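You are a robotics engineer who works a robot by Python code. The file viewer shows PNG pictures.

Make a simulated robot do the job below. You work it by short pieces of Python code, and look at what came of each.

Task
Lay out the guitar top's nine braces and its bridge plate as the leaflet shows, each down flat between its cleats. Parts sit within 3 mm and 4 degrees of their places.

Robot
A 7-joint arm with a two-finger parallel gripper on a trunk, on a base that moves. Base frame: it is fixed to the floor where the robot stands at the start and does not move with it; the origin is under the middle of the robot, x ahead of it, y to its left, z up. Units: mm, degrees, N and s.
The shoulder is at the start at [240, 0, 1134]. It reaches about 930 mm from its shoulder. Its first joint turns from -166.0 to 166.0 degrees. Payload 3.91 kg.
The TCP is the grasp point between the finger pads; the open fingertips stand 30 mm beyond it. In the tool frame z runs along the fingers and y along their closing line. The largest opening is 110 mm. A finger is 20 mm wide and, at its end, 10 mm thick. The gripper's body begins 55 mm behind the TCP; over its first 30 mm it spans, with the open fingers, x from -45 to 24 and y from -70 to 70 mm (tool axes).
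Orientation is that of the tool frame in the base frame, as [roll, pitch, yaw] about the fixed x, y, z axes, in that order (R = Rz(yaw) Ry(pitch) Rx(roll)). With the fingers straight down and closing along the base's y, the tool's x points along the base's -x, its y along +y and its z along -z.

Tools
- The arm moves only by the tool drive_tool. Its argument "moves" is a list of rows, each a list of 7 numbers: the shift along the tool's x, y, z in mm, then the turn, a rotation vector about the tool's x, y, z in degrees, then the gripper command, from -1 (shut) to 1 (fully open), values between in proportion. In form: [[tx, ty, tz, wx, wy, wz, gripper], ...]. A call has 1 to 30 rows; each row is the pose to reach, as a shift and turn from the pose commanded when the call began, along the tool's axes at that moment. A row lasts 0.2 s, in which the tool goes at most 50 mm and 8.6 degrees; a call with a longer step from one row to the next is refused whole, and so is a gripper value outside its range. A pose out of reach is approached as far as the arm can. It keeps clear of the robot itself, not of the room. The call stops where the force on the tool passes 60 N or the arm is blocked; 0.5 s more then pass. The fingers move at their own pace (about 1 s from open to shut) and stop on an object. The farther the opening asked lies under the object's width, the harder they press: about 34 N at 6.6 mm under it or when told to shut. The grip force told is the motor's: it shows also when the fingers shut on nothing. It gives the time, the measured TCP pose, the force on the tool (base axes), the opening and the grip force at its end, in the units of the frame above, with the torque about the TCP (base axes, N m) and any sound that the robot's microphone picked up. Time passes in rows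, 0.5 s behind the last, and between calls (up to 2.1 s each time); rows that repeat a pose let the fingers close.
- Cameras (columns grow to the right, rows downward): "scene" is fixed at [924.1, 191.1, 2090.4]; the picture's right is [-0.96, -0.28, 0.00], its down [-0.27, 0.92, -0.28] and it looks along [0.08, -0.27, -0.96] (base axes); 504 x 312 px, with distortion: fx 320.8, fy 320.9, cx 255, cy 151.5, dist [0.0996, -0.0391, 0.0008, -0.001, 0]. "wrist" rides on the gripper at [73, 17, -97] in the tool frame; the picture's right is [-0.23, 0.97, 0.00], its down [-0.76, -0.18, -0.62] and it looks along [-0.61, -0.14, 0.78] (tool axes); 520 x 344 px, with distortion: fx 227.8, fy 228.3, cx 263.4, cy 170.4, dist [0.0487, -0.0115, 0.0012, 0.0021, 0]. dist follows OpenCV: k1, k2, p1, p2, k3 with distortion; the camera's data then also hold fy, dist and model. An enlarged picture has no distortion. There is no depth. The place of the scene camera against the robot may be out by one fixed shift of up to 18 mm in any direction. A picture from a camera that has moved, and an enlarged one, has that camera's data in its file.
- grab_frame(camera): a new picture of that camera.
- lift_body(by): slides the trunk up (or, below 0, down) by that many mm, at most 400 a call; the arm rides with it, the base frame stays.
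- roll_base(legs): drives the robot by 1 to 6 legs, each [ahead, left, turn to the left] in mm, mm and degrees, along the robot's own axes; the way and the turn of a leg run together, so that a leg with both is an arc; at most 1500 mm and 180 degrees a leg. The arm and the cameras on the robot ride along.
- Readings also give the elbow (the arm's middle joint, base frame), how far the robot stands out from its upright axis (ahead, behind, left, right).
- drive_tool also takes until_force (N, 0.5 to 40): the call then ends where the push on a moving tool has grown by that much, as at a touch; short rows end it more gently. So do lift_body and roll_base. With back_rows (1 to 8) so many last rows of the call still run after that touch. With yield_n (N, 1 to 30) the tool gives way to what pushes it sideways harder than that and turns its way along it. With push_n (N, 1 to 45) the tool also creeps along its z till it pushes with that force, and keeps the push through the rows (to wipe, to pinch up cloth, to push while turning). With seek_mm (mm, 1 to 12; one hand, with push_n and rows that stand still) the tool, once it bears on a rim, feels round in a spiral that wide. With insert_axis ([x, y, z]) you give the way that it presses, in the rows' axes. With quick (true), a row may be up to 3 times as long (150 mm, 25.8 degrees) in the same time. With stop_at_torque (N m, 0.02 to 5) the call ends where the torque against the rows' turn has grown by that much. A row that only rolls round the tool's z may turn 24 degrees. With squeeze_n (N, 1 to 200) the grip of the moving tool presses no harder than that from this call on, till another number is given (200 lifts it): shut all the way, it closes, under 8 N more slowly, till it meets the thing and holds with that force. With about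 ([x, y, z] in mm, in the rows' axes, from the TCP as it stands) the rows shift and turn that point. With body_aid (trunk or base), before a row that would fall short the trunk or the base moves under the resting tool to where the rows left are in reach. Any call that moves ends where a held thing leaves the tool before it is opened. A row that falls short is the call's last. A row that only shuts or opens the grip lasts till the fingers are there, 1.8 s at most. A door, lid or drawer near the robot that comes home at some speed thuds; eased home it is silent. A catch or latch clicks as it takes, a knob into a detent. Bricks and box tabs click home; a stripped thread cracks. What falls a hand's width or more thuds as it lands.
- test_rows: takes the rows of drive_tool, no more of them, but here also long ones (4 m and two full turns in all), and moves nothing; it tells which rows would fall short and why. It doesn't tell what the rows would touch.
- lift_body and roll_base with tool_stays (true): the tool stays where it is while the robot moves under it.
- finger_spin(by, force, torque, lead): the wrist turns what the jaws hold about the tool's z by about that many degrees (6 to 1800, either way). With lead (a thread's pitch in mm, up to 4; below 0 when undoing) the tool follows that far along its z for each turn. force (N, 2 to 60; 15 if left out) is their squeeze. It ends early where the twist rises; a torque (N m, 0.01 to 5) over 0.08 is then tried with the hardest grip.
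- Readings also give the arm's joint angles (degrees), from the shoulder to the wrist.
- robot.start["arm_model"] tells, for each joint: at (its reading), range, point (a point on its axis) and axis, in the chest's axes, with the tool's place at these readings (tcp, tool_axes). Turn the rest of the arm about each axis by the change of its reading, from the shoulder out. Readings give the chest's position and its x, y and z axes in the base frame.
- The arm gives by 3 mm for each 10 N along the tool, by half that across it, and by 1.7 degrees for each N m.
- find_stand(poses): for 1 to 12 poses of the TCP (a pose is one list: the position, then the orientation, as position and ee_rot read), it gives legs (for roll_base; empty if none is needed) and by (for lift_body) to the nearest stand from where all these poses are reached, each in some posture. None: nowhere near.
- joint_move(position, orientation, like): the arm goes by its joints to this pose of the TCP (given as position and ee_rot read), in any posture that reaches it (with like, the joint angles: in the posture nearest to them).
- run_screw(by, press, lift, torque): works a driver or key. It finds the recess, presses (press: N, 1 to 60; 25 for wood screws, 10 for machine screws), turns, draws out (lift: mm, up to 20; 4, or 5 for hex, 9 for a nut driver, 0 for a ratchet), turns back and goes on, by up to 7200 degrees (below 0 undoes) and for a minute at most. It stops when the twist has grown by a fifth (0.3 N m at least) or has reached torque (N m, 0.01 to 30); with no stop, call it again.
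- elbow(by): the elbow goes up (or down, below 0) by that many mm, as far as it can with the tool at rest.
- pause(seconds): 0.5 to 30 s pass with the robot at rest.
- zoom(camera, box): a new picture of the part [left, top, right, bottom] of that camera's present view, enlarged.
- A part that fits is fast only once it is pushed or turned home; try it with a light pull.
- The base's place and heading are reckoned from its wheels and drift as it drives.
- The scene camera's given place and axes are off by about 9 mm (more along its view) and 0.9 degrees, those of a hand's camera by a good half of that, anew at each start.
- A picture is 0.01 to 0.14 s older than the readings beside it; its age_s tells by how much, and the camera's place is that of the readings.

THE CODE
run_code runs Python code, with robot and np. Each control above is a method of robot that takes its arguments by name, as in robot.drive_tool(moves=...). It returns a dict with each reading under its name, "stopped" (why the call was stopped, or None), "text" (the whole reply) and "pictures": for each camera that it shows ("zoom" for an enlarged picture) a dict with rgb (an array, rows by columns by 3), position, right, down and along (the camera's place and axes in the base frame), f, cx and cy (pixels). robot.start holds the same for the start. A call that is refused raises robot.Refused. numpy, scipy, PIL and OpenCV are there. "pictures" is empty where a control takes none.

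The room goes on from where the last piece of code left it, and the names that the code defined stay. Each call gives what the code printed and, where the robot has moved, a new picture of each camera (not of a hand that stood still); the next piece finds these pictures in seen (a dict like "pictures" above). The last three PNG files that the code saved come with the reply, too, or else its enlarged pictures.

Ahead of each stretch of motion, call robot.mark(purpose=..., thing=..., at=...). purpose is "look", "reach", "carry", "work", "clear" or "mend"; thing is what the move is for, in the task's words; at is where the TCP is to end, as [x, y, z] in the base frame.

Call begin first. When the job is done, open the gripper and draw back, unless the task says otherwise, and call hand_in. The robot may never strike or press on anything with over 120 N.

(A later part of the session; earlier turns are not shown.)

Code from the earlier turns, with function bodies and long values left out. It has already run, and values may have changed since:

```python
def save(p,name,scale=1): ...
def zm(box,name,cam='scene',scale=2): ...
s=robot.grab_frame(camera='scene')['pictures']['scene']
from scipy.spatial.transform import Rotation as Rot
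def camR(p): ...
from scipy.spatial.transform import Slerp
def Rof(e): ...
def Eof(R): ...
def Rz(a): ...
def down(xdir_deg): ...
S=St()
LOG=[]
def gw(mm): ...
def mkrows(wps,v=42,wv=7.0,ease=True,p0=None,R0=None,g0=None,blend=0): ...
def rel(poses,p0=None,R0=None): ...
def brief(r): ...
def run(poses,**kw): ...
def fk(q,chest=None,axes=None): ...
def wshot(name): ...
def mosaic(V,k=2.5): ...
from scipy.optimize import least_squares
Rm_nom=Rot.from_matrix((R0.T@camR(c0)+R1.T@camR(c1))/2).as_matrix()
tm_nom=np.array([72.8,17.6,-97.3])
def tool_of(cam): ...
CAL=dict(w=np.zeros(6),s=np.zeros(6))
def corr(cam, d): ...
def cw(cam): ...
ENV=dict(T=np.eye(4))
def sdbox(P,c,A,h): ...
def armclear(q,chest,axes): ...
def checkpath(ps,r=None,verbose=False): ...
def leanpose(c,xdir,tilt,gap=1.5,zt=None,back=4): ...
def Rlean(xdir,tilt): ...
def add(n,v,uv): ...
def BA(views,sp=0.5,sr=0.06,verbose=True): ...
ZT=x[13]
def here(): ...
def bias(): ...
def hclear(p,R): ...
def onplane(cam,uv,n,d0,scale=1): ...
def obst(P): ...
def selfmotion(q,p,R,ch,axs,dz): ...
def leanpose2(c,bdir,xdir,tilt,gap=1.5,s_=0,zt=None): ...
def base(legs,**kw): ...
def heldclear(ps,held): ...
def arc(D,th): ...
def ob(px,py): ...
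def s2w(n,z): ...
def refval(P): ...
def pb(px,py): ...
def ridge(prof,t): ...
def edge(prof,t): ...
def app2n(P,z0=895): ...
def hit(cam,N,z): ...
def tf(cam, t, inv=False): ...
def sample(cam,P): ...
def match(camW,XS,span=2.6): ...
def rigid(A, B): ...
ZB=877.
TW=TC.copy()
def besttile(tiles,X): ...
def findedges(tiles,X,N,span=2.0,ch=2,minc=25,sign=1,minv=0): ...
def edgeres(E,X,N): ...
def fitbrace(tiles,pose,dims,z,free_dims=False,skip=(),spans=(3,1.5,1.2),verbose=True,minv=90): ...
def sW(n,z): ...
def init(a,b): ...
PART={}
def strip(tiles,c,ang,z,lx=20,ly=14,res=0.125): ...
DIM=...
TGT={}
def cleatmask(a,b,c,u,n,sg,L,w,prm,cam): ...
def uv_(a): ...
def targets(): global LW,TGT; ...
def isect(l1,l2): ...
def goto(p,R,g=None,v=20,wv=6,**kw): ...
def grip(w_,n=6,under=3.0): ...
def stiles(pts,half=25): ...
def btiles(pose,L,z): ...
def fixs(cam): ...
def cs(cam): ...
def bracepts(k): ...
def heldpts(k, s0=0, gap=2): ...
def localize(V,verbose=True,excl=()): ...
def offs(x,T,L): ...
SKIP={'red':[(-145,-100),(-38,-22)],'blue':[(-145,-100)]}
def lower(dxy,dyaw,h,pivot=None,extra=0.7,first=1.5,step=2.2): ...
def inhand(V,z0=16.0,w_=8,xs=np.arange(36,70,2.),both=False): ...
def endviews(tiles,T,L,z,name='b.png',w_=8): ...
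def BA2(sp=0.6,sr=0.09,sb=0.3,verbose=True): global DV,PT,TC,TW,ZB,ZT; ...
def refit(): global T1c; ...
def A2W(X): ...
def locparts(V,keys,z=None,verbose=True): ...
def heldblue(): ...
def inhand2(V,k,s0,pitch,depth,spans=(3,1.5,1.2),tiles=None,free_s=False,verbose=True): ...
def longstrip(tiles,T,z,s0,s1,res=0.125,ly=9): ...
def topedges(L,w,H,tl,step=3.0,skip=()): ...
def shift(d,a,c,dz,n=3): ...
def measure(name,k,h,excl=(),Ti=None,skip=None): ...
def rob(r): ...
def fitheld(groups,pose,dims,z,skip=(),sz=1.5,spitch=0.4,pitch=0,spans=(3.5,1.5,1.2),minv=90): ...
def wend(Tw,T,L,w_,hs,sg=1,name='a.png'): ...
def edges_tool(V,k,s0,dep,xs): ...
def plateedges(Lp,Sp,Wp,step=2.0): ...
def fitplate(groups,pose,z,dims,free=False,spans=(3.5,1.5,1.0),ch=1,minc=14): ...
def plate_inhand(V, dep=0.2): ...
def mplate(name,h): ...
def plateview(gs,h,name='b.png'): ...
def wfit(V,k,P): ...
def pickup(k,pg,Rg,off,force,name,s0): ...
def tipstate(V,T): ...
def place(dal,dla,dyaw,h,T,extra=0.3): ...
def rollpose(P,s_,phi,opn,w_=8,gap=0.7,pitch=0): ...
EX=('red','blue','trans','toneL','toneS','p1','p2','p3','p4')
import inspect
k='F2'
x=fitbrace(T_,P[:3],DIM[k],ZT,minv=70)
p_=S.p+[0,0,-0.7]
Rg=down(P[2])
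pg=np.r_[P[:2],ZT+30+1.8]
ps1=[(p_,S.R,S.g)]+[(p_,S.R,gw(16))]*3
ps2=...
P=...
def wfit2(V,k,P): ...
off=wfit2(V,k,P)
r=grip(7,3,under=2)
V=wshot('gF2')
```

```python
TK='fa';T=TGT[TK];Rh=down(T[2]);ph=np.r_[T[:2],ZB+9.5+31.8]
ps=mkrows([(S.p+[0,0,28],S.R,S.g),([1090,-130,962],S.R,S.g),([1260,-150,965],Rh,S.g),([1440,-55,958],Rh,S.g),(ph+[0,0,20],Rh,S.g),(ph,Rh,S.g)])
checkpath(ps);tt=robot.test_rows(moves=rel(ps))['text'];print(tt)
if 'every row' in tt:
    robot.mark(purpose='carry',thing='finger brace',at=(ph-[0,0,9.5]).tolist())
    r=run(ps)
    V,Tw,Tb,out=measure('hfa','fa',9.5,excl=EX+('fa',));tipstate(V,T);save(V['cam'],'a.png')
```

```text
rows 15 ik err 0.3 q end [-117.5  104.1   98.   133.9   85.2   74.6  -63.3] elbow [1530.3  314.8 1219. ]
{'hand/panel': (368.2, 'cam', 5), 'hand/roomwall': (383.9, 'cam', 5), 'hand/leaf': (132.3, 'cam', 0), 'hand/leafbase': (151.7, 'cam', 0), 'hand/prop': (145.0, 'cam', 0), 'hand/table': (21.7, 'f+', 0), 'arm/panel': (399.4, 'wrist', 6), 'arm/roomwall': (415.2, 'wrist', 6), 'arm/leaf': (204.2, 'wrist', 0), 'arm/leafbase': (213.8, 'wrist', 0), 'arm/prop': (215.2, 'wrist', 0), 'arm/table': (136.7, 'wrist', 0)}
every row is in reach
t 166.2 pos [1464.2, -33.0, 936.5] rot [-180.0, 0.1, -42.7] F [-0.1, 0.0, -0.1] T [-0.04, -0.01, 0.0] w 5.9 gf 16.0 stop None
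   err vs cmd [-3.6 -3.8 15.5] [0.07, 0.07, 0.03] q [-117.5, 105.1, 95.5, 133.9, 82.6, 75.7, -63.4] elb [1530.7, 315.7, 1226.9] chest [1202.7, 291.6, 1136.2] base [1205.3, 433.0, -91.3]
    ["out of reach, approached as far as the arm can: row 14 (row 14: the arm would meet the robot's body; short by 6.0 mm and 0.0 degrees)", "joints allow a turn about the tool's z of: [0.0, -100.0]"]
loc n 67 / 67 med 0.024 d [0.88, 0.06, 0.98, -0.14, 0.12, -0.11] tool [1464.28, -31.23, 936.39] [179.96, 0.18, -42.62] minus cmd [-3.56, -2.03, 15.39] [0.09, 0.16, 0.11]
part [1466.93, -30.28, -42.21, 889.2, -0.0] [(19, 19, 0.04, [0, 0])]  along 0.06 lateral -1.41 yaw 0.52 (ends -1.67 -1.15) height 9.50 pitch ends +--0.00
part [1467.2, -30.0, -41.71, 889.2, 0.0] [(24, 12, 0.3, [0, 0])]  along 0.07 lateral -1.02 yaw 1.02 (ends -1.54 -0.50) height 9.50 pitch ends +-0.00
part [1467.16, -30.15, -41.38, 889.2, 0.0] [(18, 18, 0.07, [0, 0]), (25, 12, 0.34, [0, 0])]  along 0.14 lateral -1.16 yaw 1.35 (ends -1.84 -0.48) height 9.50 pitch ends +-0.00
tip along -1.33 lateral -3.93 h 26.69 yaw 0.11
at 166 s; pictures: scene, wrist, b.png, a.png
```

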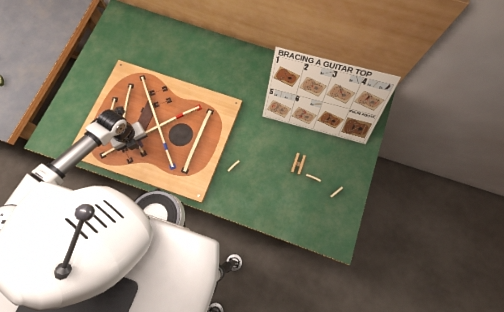

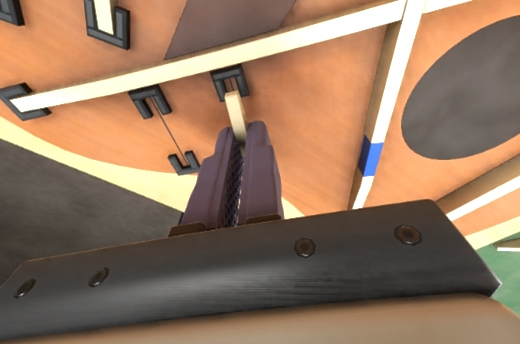

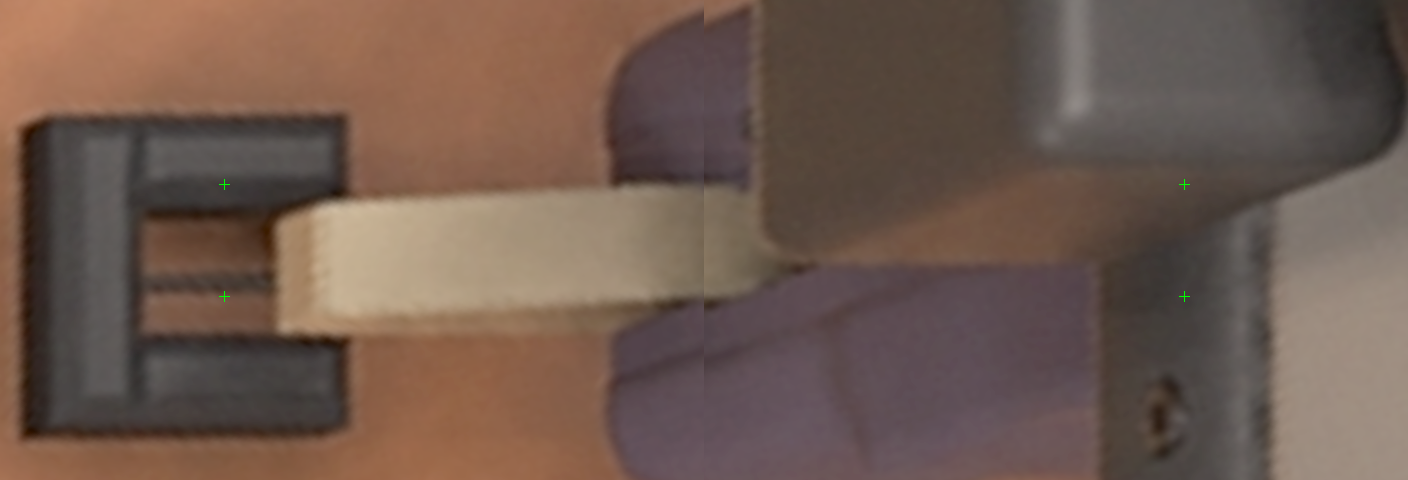

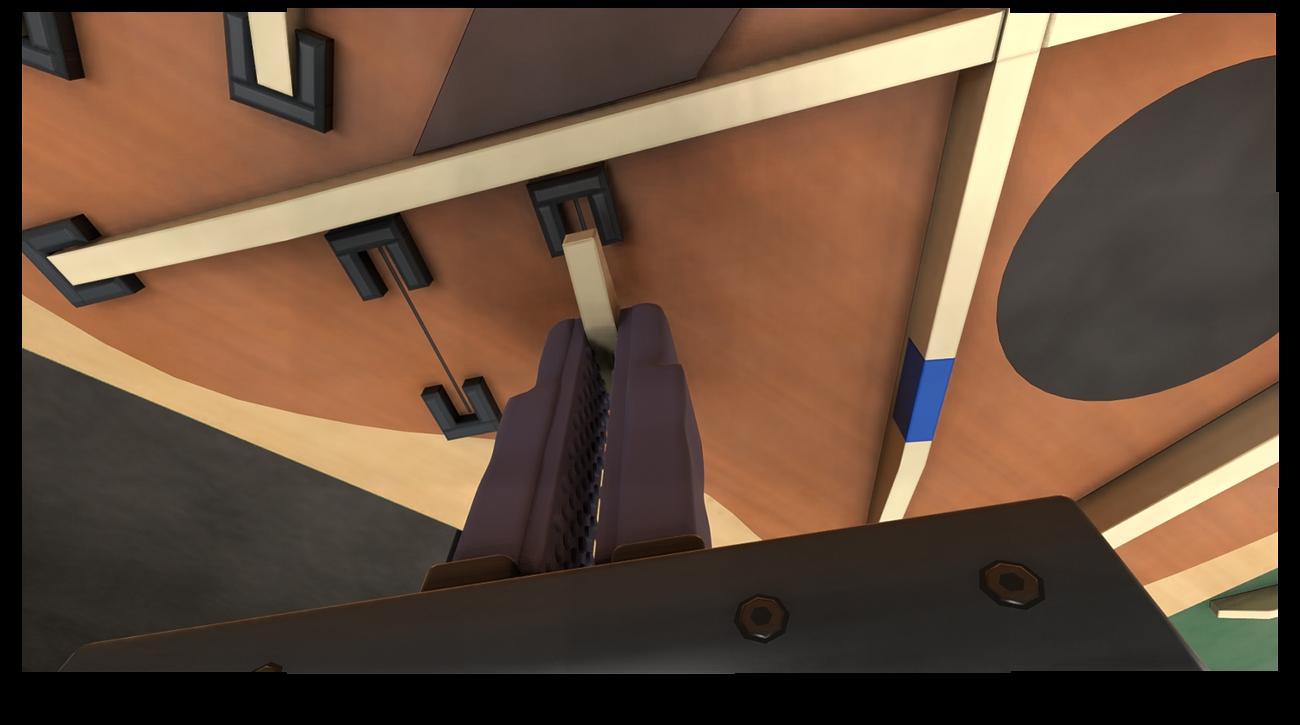

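```python
print(r['text'])
S.p=np.array([1464.5,-32.5,936.6])
for nm in ('fa','fb','fc','fd'):
    T_=TGT[nm];xd=T_[2] if nm in('fa','fb') else T_[2]-180
    ps=[(np.r_[T_[:2],940],down(xd),S.g),(np.r_[T_[:2],ZB+31],down(xd),S.g)]
    print(nm,robot.test_rows(moves=rel(ps))['text'])
poses=[[*TGT[n][:2],ZB+31,180,0,TGT[n][2]] for n in ('fa','fb')]+[[*TGT[n][:2],ZB+31,180,0,TGT[n][2]-180] for n in ('fc','fd')]+[[*PART[n][:2],ZT+31,180,0,a] for n,a in (('F1',-124),('F3',-118),('F4',173.6))]
print(robot.find_stand(poses=[[float(v) for v in p] for p in poses])['text'])
```

```text
t: 166.2
position: [1464.2, -33.0, 936.5]
ee_rot: [-180.0, 0.1, -42.7]
contact_force: [-0.1, 0.0, -0.1]
ft_torque: [-0.04, -0.01, 0.0]
width: 5.9
grasp_force: 16.0
joint angles: [-117.5, 105.1, 95.5, 133.9, 82.6, 75.7, -63.4]
elbow: [1530.7, 315.7, 1226.9]
out of reach, approached as far as the arm can: row 14 (row 14: the arm would meet the robot's body; short by 6.0 mm and 0.0 degrees)
joints allow a turn about the tool's z of: [0.0, -100.0]
trunk travel left (down, up): [-650.0, 32.0]
robot x, y, heading: [1205.3, 433.0, -91.3]
stands out: [545.0, 340.0, 390.0, 340.0]
chest position: [1202.7, 291.6, 1136.2]
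chest axes: [[-0.0243, -0.9997, 0.0001], [0.9997, -0.0243, 0.0001], [-0.0001, 0.0001, 1.0]]
fa would fall short: row 1 (row 1: the arm would meet the robot's body; short by 6.0 mm and 0.0 degrees; another posture of the arm reaches the last pose; with body_aid the robot looks for a place from which the rows are in reach)
fb would fall short: row 1, 2 (row 1: the arm would meet the robot's body; short by 60.0 mm and 0.0 degrees; another posture of the arm reaches the last pose; with body_aid the robot looks for a place from which the rows are in reach)
fc every row is in reach
fd every row is in reach
legs: []
by: -100.0
at 166 s; pictures: scene, wrist
```

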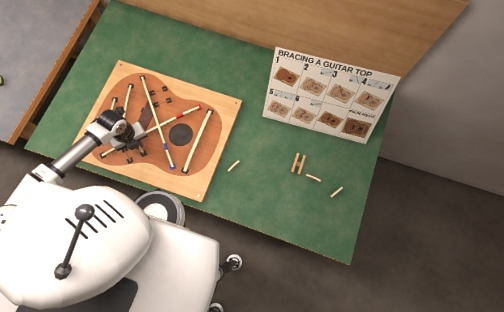

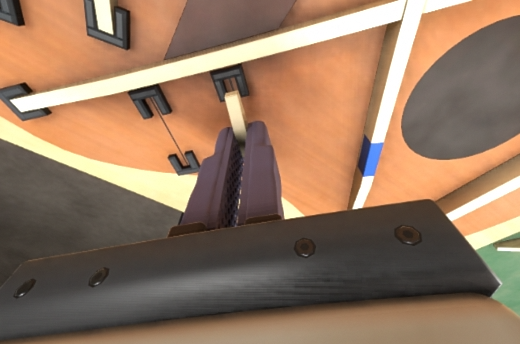

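```python
print(robot.start['arm_model'])
q=np.array(r['joint angles']);ch=np.array(r['chest position']);axs=r['chest axes']
print(fk(q,ch,axs))
```

```text
{'at': [-89.14, 97.42, 68.93, 114.58, 73.98, 105.68, 150.96], 'range': [[-164.0, 164.0], [-66.0, 124.0], [-147.0, 147.0], [2.0, 147.0], [-164.0, 164.0], [-115.0, 115.0], [-172.0, 172.0]], 'point': [[100.0, 0.0, 100.0], [100.0, 0.0, 0.0], [101.6, 107.1, 14.0], [138.2, 354.8, 59.1], [249.4, 331.9, 99.6], [455.4, 217.5, 165.8], [455.4, 217.5, 95.8]], 'axis': [[0.0, 0.0, -1.0], [0.9999, -0.015, 0.0], [0.0149, 0.9915, 0.1292], [0.3612, 0.1152, -0.9253], [0.8417, -0.4674, 0.2704], [0.4854, 0.8743, 0.0], [0.0001, 0.0, -1.0]], 'slides': [False, False, False, False, False, False, False], 'tcp': [455.4, 217.5, -39.2], 'tool_axes': [[-1.0, 0.0, -0.0001], [0.0, 1.0, 0.0], [0.0001, 0.0, -1.0]]}
(array([[1200.3,  191.6, 1236.2],
       [1200.3,  191.6, 1136.2],
       [1293.9,  237.5, 1164.4],
       [1528.6,  313.5, 1226.8],
       [1530.9,  195.4, 1202.6],
       [1465. ,  -32.4, 1142.1],
       [1464.9,  -32.3, 1072.1],
       [1464.8,  -32.2,  937.1]]), array([[ 0.7, -0.7, -0. ],
       [-0.7, -0.7,  0. ],
       [-0. ,  0. , -1. ]]), array([[ 0. , -0. , -1. ],
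       [ 0.4, -0.9,  0. ],
       [ 0.9,  0.4,  0.3],
       [ 0.2,  0.2, -1. ],
       [-0.3, -0.9, -0.2],
       [ 1. , -0.3, -0. ],
       [-0. ,  0. , -1. ]]))
at 166 s; pictures: none, as the robot has not moved
```

```python
def swivel(q,p,R,ez):
    f=lambda y:(lambda pts,Rc,ax:np.r_[p-pts[7],200*Rot.from_matrix(R@Rc.T).as_rotvec(),pts[3][2]-ez])(*fk(y,ch,axs))
    s_=least_squares(f,q);return s_.x,fk(s_.x,ch,axs)[0][3],s_.cost
for nm in ('fa','fb'):
    qq=q.copy()
    for ez in (1227,1280,1330,1380,1420,1460):
        qq,e,c_=swivel(qq,np.r_[TGT[nm][:2],ZB+31],down(TGT[nm][2]),ez);print(nm,qq,e,round(c_,2))
for l in LOG:
    qa=l['joint angles']
    if qa[0]<-108: print(l['t'],qa,l['elbow'],l['position'])
z=zm([0,90,260,312],'a.png',scale=2)
```

```text
fa [-116.7  105.6  100.7  133.8   85.7   71.6  -63.5] [1530.   309.3 1227. ] 0.0
fa [-114.4  115.   105.7  133.8   81.1   62.   -62.3] [1517.5  289.2 1280. ] 0.0
fa [-110.6  124.6  111.9  133.8   75.4   52.1  -59.9] [1497.8  260.7 1330. ] 0.0
fa [-103.4  135.5  121.7  133.8   66.4   40.6  -54.4] [1466.2  217.8 1380. ] 0.0
fa [-89.5 146.  138.4 133.8  50.1  28.9 -41.8] [1422.4  161.1 1420. ] 0.0
fa [-51.9 155.1 180.  135.   -0.   19.3   3.2] [1341.6   75.  1448. ] 103.2
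fb [-125.   105.7  100.9  132.4   85.4   71.5  -53.9] [1509.7  355.4 1227. ] 0.0
fb [-122.5  115.1  106.   132.4   80.6   61.9  -52.6] [1500.3  333.5 1280. ] 0.0
fb [-118.7  124.7  112.4  132.4   74.7   52.   -50. ] [1485.  302. 1330.] 0.0
fb [-111.3  135.6  122.7  132.4   65.2   40.5  -44.2] [1460.1  254.1 1380. ] 0.0
fb [-96.6 146.1 140.4 132.4  47.7  28.7 -30.6] [1424.5  189.4 1420. ] 0.0
fb [-60.8 154.7 180.  133.8  -0.   19.9  12.1] [1360.    97.2 1446.7] 128.21
166.2 [-117.5, 105.1, 95.5, 133.9, 82.6, 75.7, -63.4] [1530.7, 315.7, 1226.9] [1464.2, -33.0, 936.5]
at 166 s; pictures: a.png
```

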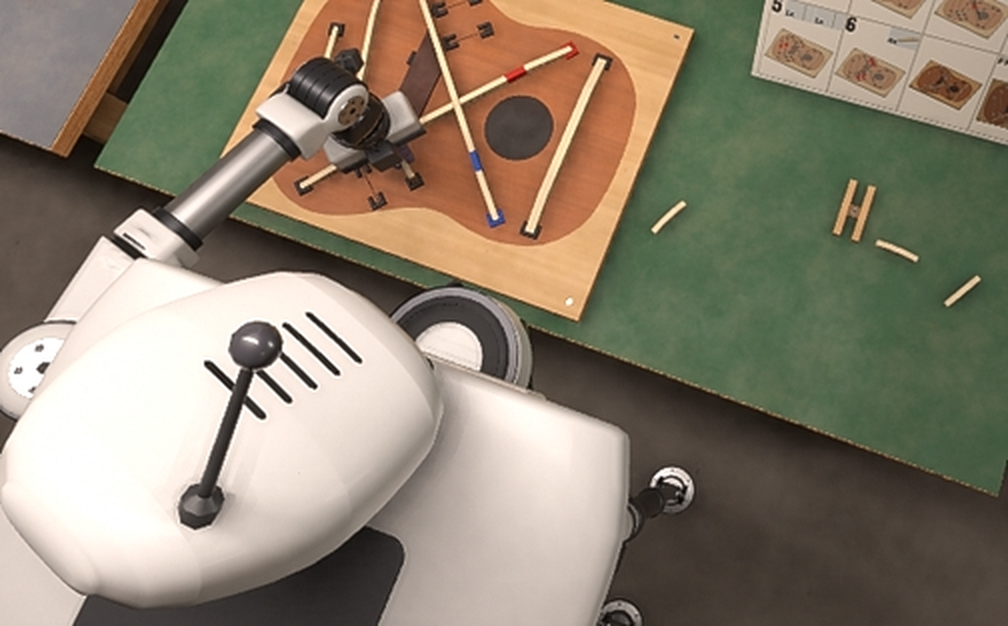

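```python
print(s,ENV)
goals={n:(np.r_[TGT[n][:2],ZB+31],down(TGT[n][2]-(180 if n in('fc','fd') else 0))) for n in ('fa','fb','fc','fd')}
goals.update({n:(np.r_[PART[n][:2],ZT+32],down(a)) for n,a in (('F3',-118),('F4',173.6),('F1',-124))})
ch0,axs0=ch.copy(),np.array(axs)
for turn,back in ((12,0),(15,0),(18,0),(12,30),(15,30)):
    b=np.array([1205.3,433,0]);Q=Rz(turn);ch=b+Q@(ch0-b)-back*uv_(-91.3+turn/2);axs=(Q@axs0.T).T
    qq=q.copy();o=[]
    for n,(p_,R_) in goals.items():
        qq,e,c_=swivel(qq,p_,R_,1220);o.append(f"{n}: J1 {qq[0]:.0f} J4 {qq[3]:.0f} J7 {qq[6]:.0f}"+(' X' if c_>1 else ''))
    print(turn,back,o)
ch,axs=ch0,axs0
print(max(l['joint angles'][3] for l in LOG))
```

```text
{'position': array([ 924.1,  191.1, 2090.4]), 'right': array([-1. , -0.3,  0. ]), 'down': array([-0.3,  0.9, -0.3]), 'along': array([ 0.1, -0.3, -1. ]), 'f': 320.8, 'cx': 255.0, 'cy': 151.5, 'fy': 320.9, 'dist': array([ 0.1, -0. ,  0. , -0. ,  0. ]), 'model': 'radial', 'age_s': 0.045, 'rgb': array([[[150, 139, 137],
        [150, 141, 138],
        [151, 142, 139],
        ...,
        [132, 119, 110],
        [132, 119, 110],
        [131, 119, 110]],

       [[150, 140, 138],
        [149, 139, 138],
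        [150, 141, 139],
        ...,
        [132, 120, 110],
        [131, 117, 108],
        [130, 117, 107]],

       [[148, 139, 138],
        [147, 138, 137],
        [149, 140, 139],
        ...,
        [131, 118, 108],
        [132, 119, 110],
        [131, 117, 108]],

       ...,

       [[ 94,  83,  73],
        [ 96,  84,  74],
        [ 96,  84,  74],
        ...,
        [ 78,  69,  61],
        [ 83,  73,  66],
        [ 85,  75,  69]],

       [[ 94,  83,  74],
        [ 96,  84,  75],
        [ 95,  83,  74],
        ...,
        [ 77,  67,  60],
        [ 68,  58,  51],
        [ 67,  57,  50]],

       [[ 95,  83,  74],
        [ 93,  82,  73],
        [ 94,  83,  75],
        ...,
        [ 93,  82,  75],
        [ 84,  73,  65],
        [ 74,  62,  56]]], shape=(312, 504, 3), dtype=uint8)} {'T': array([[  1. ,   0. ,   0. , -11.5],
       [ -0. ,   1. ,  -0. ,  29.7],
       [ -0. ,   0. ,   1. ,   0. ],
       [  0. ,   0. ,   0. ,   1. ]])}
12 0 ['fa: J1 -102 J4 140 J7 -73', 'fb: J1 -111 J4 140 J7 -63', 'fc: J1 -67 J4 108 J7 24', 'fd: J1 -62 J4 96 J7 32', 'F3: J1 -28 J4 141 J7 -72', 'F4: J1 24 J4 91 J7 -2', 'F1: J1 42 J4 72 J7 -60']
15 0 ['fa: J1 -97 J4 141 J7 -76', 'fb: J1 -107 J4 141 J7 -66', 'fc: J1 -63 J4 109 J7 22', 'fd: J1 -58 J4 97 J7 30', 'F3: J1 -23 J4 139 J7 -73', 'F4: J1 29 J4 88 J7 -1', 'F1: J1 48 J4 68 J7 -58']
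18 0 ['fa: J1 -92 J4 142 J7 -79', 'fb: J1 -103 J4 142 J7 -68', 'fc: J1 -59 J4 109 J7 20', 'fd: J1 -54 J4 97 J7 28', 'F3: J1 -18 J4 138 J7 -74', 'F4: J1 34 J4 85 J7 1', 'F1: J1 54 J4 64 J7 -55']
12 30 ['fa: J1 -96 J4 136 J7 -74', 'fb: J1 -106 J4 136 J7 -65', 'fc: J1 -63 J4 102 J7 26', 'fd: J1 -57 J4 89 J7 34', 'F3: J1 -29 J4 136 J7 -67', 'F4: J1 24 J4 87 J7 3', 'F1: J1 42 J4 68 J7 -55']
15 30 ['fa: J1 -92 J4 137 J7 -77', 'fb: J1 -102 J4 137 J7 -67', 'fc: J1 -59 J4 103 J7 25', 'fd: J1 -54 J4 90 J7 33', 'F3: J1 -24 J4 135 J7 -68', 'F4: J1 29 J4 84 J7 4', 'F1: J1 48 J4 64 J7 -52']
142.1
at 166 s; pictures: none, as the robot has not moved
```

```python
save(robot.start['pictures']['scene'],'a.png',2)
save(robot.grab_frame(camera='scene')['pictures']['scene'],'b.png',2)
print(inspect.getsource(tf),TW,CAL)
for l in LOG:
    pass
hs=[];
for l in LOG:
    h=tuple(np.round(l['robot x, y, heading']))
    if not hs or hs[-1]!=h: hs.append(h)
print(hs)
```

```text
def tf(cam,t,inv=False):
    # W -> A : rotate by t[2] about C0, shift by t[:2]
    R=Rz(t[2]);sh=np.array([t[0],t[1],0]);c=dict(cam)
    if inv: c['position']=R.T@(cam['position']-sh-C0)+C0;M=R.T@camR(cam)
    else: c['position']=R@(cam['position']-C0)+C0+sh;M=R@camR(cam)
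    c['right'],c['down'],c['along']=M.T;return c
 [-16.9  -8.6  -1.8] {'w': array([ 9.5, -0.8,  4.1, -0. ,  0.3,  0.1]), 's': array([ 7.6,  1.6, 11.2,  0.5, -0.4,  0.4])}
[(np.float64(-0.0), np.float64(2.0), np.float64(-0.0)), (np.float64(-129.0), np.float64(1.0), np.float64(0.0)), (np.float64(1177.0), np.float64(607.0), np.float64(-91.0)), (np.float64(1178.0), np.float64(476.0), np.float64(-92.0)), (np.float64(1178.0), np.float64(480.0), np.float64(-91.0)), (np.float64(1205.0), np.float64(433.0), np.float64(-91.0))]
at 166 s; pictures: a.png, b.png
```

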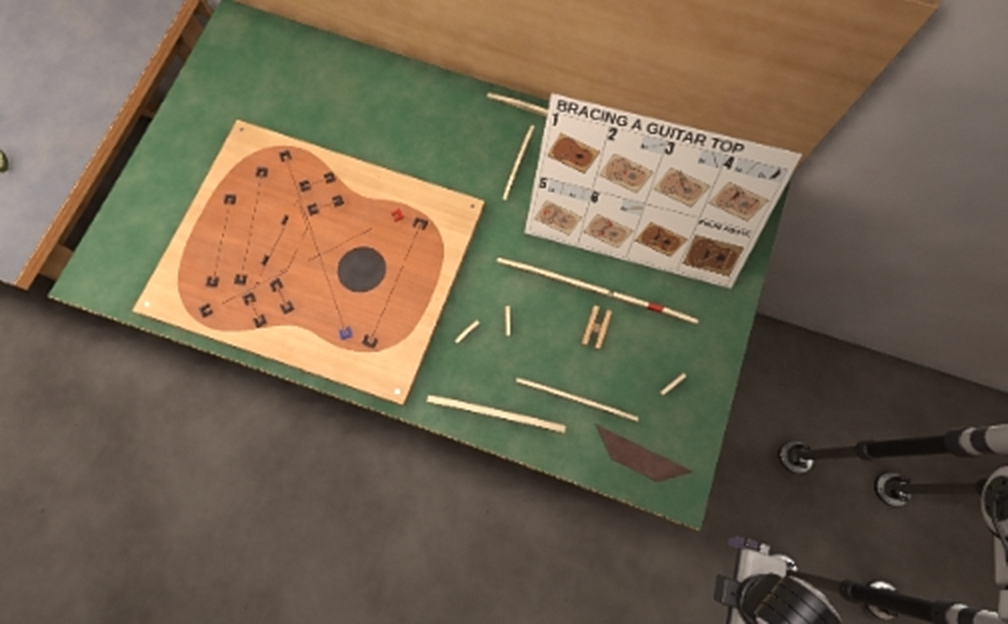

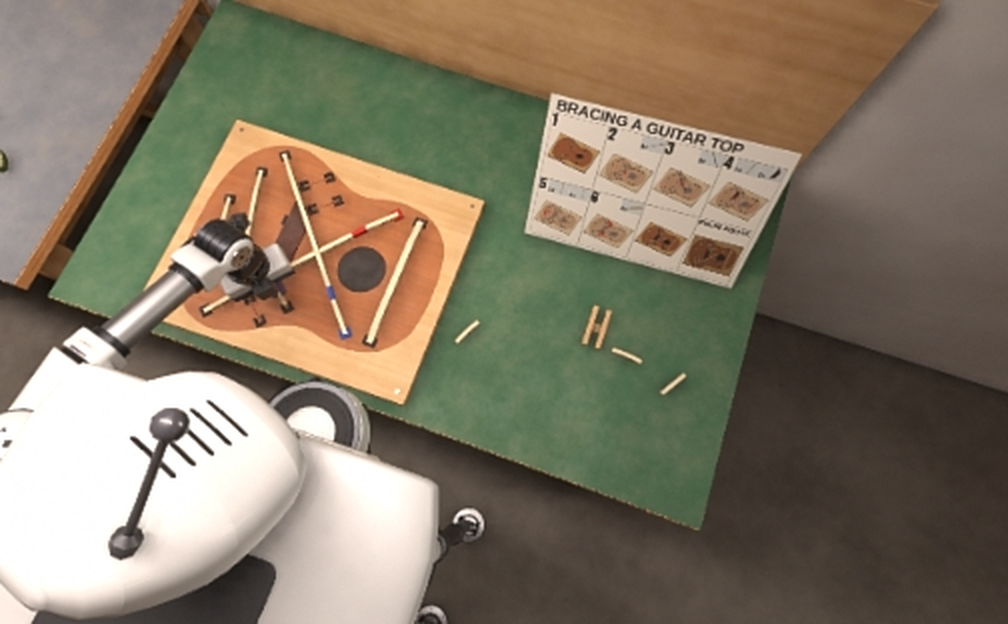

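```python
robot.mark(purpose='carry',thing='finger brace',at=(ph-[0,0,9.5]).tolist())
r=robot.roll_base(legs=[[-25,0,13]],tool_stays=True);S.r=r;LOG.append(r);brief(r)
V=wshot('hfa2');mosaic(V);save(V['cam'],'a.png')
Tw=localize(V,excl=EX+('fa',));tipstate(V,T);print(tool_of(V['cam'])[0],Eof(tool_of(V['cam'])[1]))
```

```text
t 168.8 pos [1463.1, -32.9, 936.0] rot [-180.0, 0.0, -42.7] F [0.2, 0.0, -0.3] T [0.0, -0.03, -0.01] w 5.9 gf 16.3 stop None
   err vs cmd [-1.4 -0.4 -0.6] [0.0, -0.0, 0.03] q [-96.3, 104.4, 95.0, 136.8, 83.7, 76.1, -75.1] elb [1596.4, 297.3, 1226.0] chest [1230.9, 319.7, 1137.9] base [1200.2, 455.9, -78.6]
loc n 66 / 66 med 0.025 d [-0.19, -0.87, 0.98, -0.02, 0.17, -0.04] tool [1464.09, -31.25, 935.8] [-179.96, -0.01, -42.51] minus cmd [-0.41, 1.25, -0.8] [0.02, -0.04, 0.22]
tip along -1.37 lateral -4.03 h 26.10 yaw 0.22
[1464.2  -31.1  937.1] [-179.9   -0.1  -42.6]
at 169 s; pictures: scene, wrist, a.png
```

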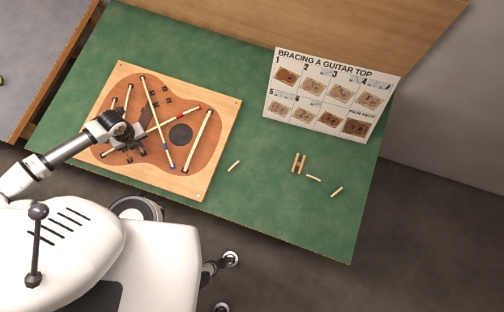

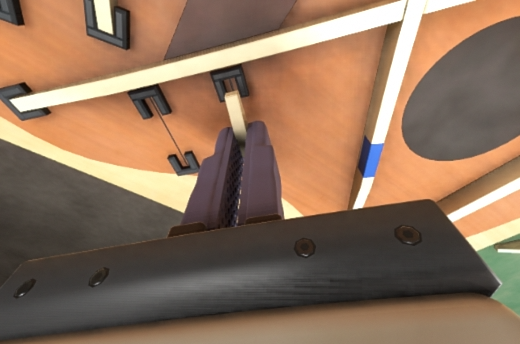

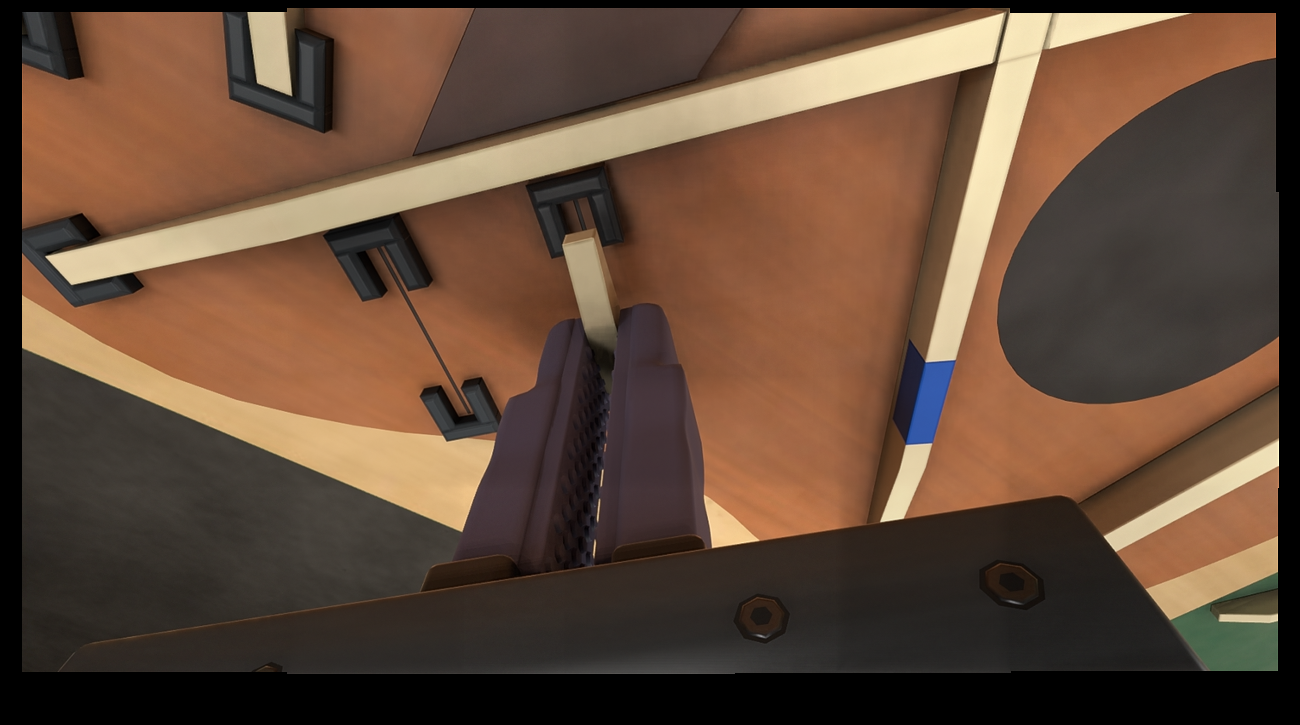

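```python
S.p=V['tool'][0].copy();S.R=down(T[2]+0.1)
ph=np.r_[T[:2],ZB+9.5+31.7]
ps=mkrows([(ph+[0,0,9],Rh,S.g),(ph,Rh,S.g)],v=7)
tt=robot.test_rows(moves=rel(ps))['text'];print(tt)
if 'every row' in tt:
    r=run(ps)
    V,Tw,Tb,out=measure('hfa','fa',9.5,excl=EX+('fa',));tipstate(V,T);save(V['cam'],'a.png')
    wend(Tw,T,58,7,(6,9.5,15.5),name='c.png')
```

```text
every row is in reach
t 170.0 pos [1467.5, -30.1, 921.9] rot [-180.0, 0.0, -42.6] F [-0.2, 1.2, -1.1] T [-0.03, 0.0, -0.02] w 5.9 gf 16.7 stop None
   err vs cmd [-0.3 -0.9  1. ] [0.0, -0.0, 0.13] q [-96.3, 103.5, 97.5, 136.6, 86.1, 75.1, -74.9] elb [1597.8, 295.6, 1218.4] chest [1230.9, 320.0, 1137.9] base [1200.2, 455.9, -78.6]
    ["joints allow a turn about the tool's z of: [240.0, -90.0]"]
loc n 56 / 56 med 0.031 d [-0.45, 0.21, 0.23, -0.04, 0.3, -0.04] tool [1467.8, -29.21, 921.27] [-179.99, 0.01, -42.5] minus cmd [-0.04, -0.01, 0.37] [0.01, 0.01, 0.23]
part [1467.98, -29.46, -42.56, 889.2, -0.0] [(18, 18, 0.03, [4, 0])]  along 0.27 lateral -0.10 yaw 0.17 (ends -0.18 -0.01) height 9.50 pitch ends +--0.00
part [1467.89, -29.31, -42.54, 889.2, 0.0] [(26, 26, 0.03, [0, 4])]  along 0.11 lateral -0.05 yaw 0.19 (ends -0.15 0.04) height 9.50 pitch ends +-0.00
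part [1467.93, -29.38, -42.49, 889.21, -0.0] [(18, 18, 0.02, [4, 0]), (26, 26, 0.03, [0, 4])]  along 0.18 lateral -0.07 yaw 0.24 (ends -0.20 0.05) height 9.50 pitch ends +--0.00
tip along -0.03 lateral -0.03 h 11.57 yaw 0.23
at 170 s; pictures: scene, wrist, b.png, a.png, c.png
```

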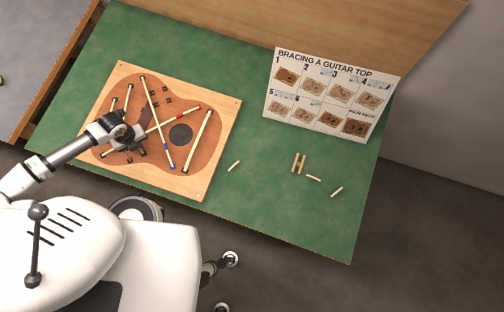

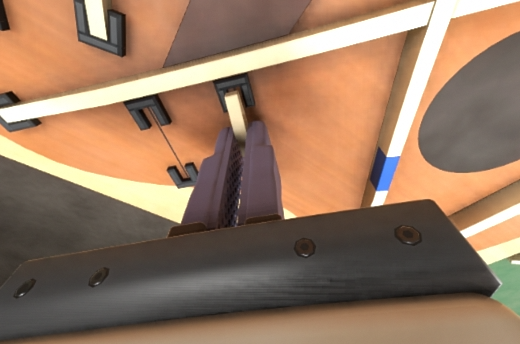

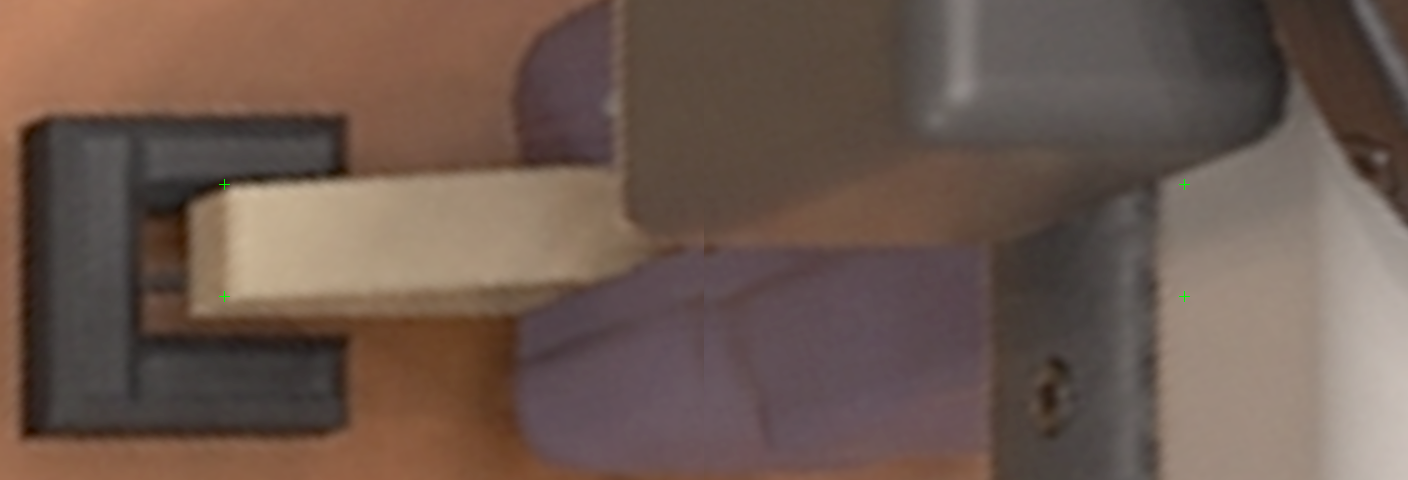

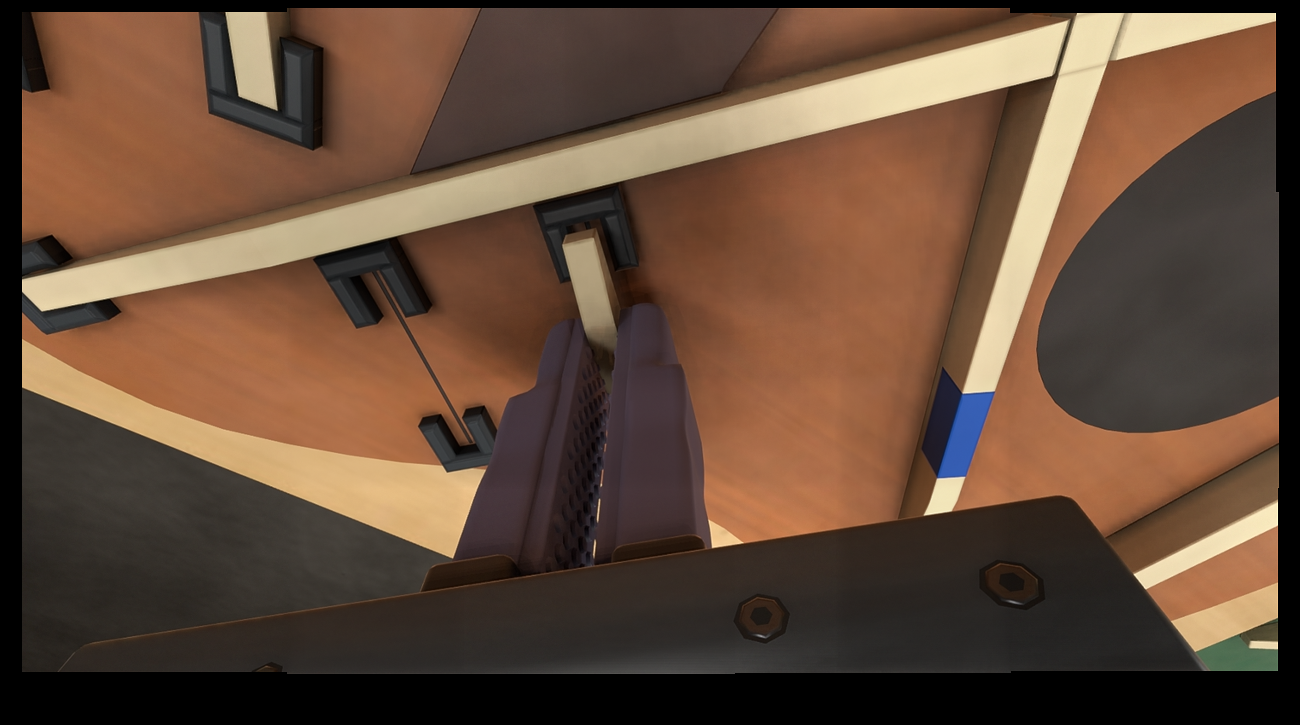

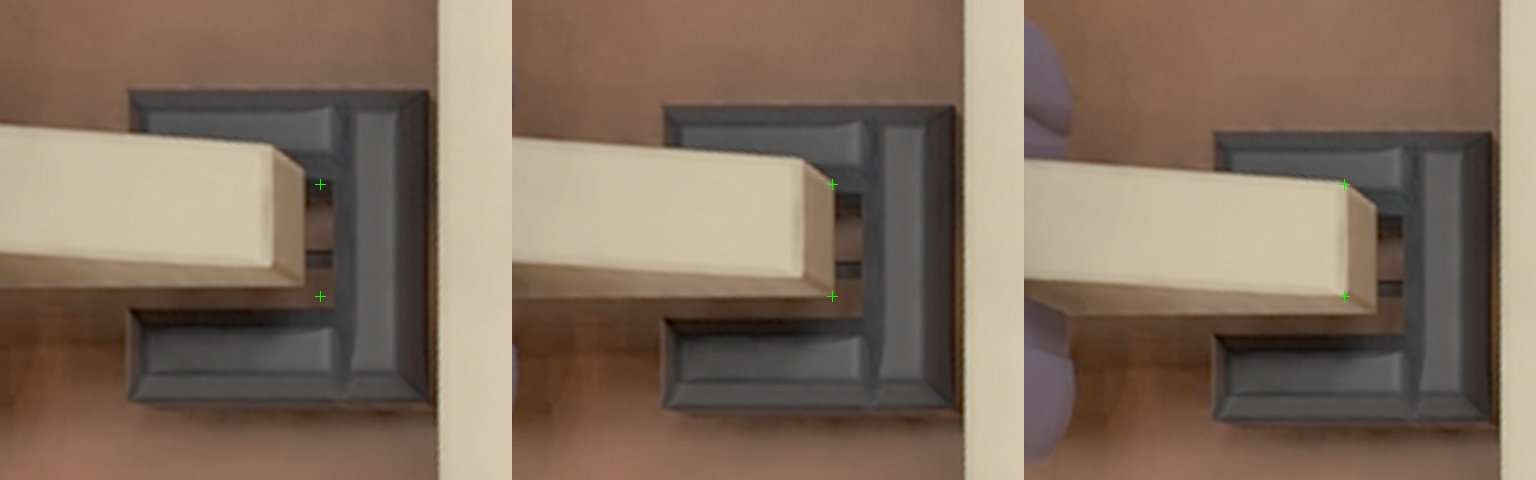

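```python
r=place(-0.15,0.05,0,9.6,T)
V,Tw,Tb,out=measure('pfa','fa',0,excl=EX+('fa',));tipstate(V,T);wend(Tw,T,58,7,(0,6),name='c.png')
```

```text
t 171.6 pos [1466.2, -29.6, 911.3] rot [-180.0, 0.0, -42.7] F [0.7, -0.4, 2.7] T [0.02, 0.03, -0.06] w 5.9 gf 16.6 stop None
   err vs cmd [-1.6 -0.5  0.3] [0.0, -0.0, 0.03] q [-95.9, 102.8, 99.1, 136.5, 87.7, 74.5, -75.2] elb [1597.1, 294.3, 1210.0] chest [1230.9, 320.1, 1138.0] base [1200.2, 455.9, -78.6]
    ["joints allow a turn about the tool's z of: [240.0, -90.0]"]
loc n 49 / 49 med 0.021 d [0.05, -1.07, 0.57, -0.08, 0.1, -0.11] tool [1467.96, -28.88, 911.49] [-179.94, -0.01, -42.53] minus cmd [0.19, 0.18, 0.48] [0.04, -0.04, 0.2]
part [1468.08, -29.15, -42.72, 879.7, -0.0] [(19, 19, 0.02, [4, 0])]  along 0.14 lateral 0.20 yaw 0.01 (ends 0.19 0.20) height 0.00 pitch ends +--0.00
part [1468.13, -29.15, -42.55, 879.7, 0.0] [(26, 26, 0.02, [0, 4])]  along 0.17 lateral 0.23 yaw 0.18 (ends 0.13 0.32) height 0.00 pitch ends +-0.00
part [1468.13, -29.13, -42.6, 879.7, 0.0] [(19, 19, 0.02, [4, 0]), (26, 26, 0.03, [0, 4])]  along 0.16 lateral 0.24 yaw 0.13 (ends 0.18 0.31) height -0.00 pitch ends +-0.00
tip along -0.13 lateral 0.34 h 1.78 yaw 0.20
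at 172 s; pictures: scene, wrist, b.png, c.png
```

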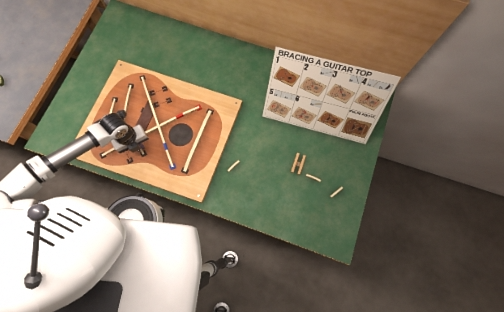

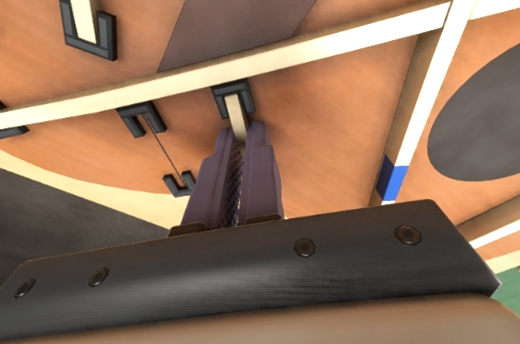

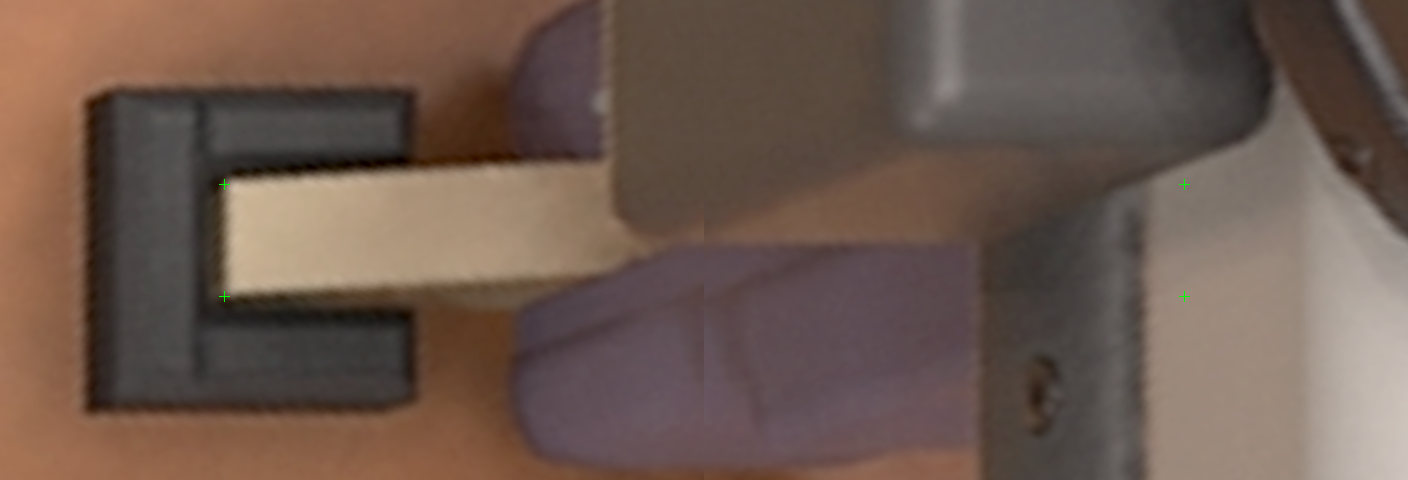

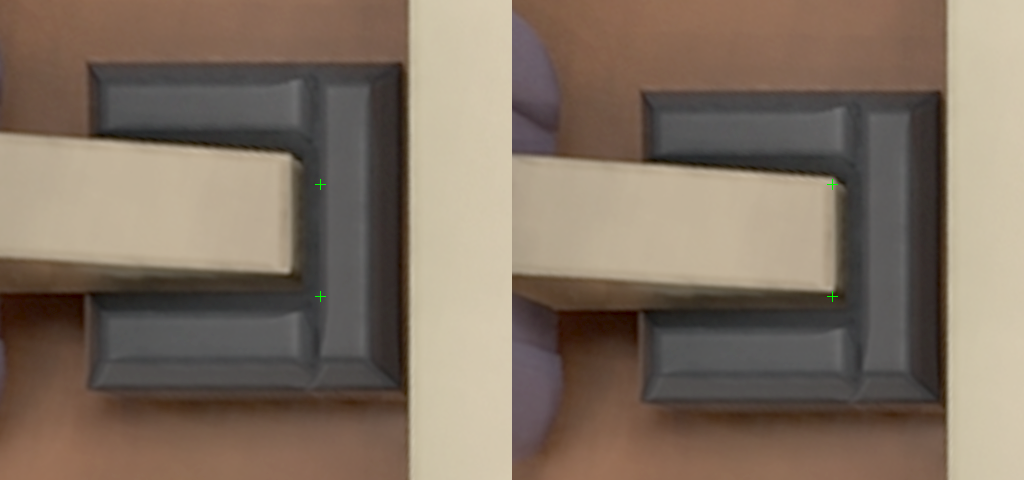

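```python
def release_and_reach(k,xd,vias,name):
    global pg,Rg,P,off,V
    P=PART[k];P=fitbrace(stiles([np.r_[P[:2],ZT+10]]),P[:3],DIM[k],ZT,minv=70);PART[k]=P
    xd=xd+((P[2]-xd+90)%180-90);Rg=down(xd);pg=np.r_[P[:2],ZT+30+1.8];p_=S.p.copy()
    n=len(vias);sl=Slerp([0,1],Rot.from_matrix([S.R,Rg]))
    w=[(p_+[0,0,30],S.R,gw(16))]+[(v,sl([(i+1)/n]).as_matrix()[0],gw(20)) for i,v in enumerate(vias)]+[(pg+[0,0,26],Rg,gw(20))]
    ps=mkrows(w,g0=gw(16));checkpath(ps);tt=robot.test_rows(moves=rel(ps))['text'];print(tt)
    if 'every row' not in tt: return False
    robot.mark(purpose='clear',thing='finger brace',at=(p_+[0,0,30]).tolist())
    r=run([(p_,S.R,gw(16))]*3)
    if r['stopped'] or r['width']<12: return False
    robot.mark(purpose='reach',thing='finger brace',at=pg.tolist())
    r=run(ps);V=wshot(name);mosaic(V);save(V['cam'],'a.png');off=wfit2(V,k,P);return True
def checkseat(k):
    T=TGT[k];L=DIM[k][0];Tb=btiles(T,L,ZB+8);x_=fitheld([Tb],T,DIM[k],ZB,SKIP.get(k,()),sz=0.05,spitch=0.01);offs(x_,T,L);endviews(Tb,T,L,ZB+6,w_=DIM[k][1])
if release_and_reach('F3',-118,[[1420,-70,960],[1290,-112,962],[1150,-95,952]],'preF3'): checkseat('fa')
```

```text
[1105.11, -73.3, -117.81, 58.13, 7.07, 12.0] n 82 / 82 med 0.012 ends [4, 4]
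rows 15 ik err 0.2 q end [-29.7 101.9  97.6 137.   87.3  76.2 -66.9] elbow [1456.9  -66.8 1207.8]
{'hand/panel': (408.2, 'cam', 8), 'hand/roomwall': (424.0, 'cam', 8), 'hand/leaf': (188.1, 'cam', 13), 'hand/leafbase': (195.3, 'cam', 14), 'hand/prop': (212.1, 'cam', 14), 'hand/table': (27.8, 'f-', 14), 'arm/panel': (437.0, 'wrist', 8), 'arm/roomwall': (452.8, 'wrist', 8), 'arm/leaf': (249.3, 'wrist', 14), 'arm/leafbase': (254.7, 'wrist', 14), 'arm/prop': (276.9, 'wrist', 14), 'arm/table': (142.8, 'wrist', 14)}
every row is in reach
t 172.8 pos [1466.7, -29.7, 910.7] rot [-180.0, 0.0, -42.7] F [0.2, -0.2, -0.2] T [0.0, 0.01, 0.0] w 15.8 gf 0.1 stop None
   err vs cmd [-1.1 -0.6 -0.3] [0.0, -0.0, 0.03] q [-95.9, 102.8, 99.3, 136.6, 87.9, 74.4, -75.2] elb [1598.9, 293.9, 1210.8] chest [1230.9, 320.0, 1137.9] base [1200.2, 455.9, -78.6]
    ['mean force: [0.02, -0.07, 0.95]', "joints allow a turn about the tool's z of: [240.0, -90.0]"]
t 176.2 pos [1103.8, -73.2, 919.4] rot [-179.8, 0.1, -117.8] F [0.0, -0.4, -0.8] T [0.0, 0.02, -0.01] w 19.0 gf 0.0 stop None
   err vs cmd [-1.3  0.1  1. ] [-0.0, -0.22, 0.01] q [-29.3, 102.8, 97.5, 136.7, 86.5, 75.9, -66.9] elb [1453.0, -68.4, 1210.6] chest [1231.2, 319.7, 1135.7] base [1200.2, 455.9, -78.6]
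    ["joints allow a turn about the tool's z of: [230.0, -110.0]"]
[1104.4, -72.83, -117.97] 42 45 0.013 [[0.04], [-0.01, 0.02, 0.0, 0.03]]
hand off by [0.26, -0.78, 0.15] yaw 0.16
part [1468.18, -29.13, -42.5, 879.7, 0.0] [(82, 82, 0.02, [4, 4])]  along 0.20 lateral 0.28 yaw 0.23 (ends 0.17 0.40) height 0.00 pitch ends +-0.00
at 176 s; pictures: scene, wrist, a.png, b.png
```

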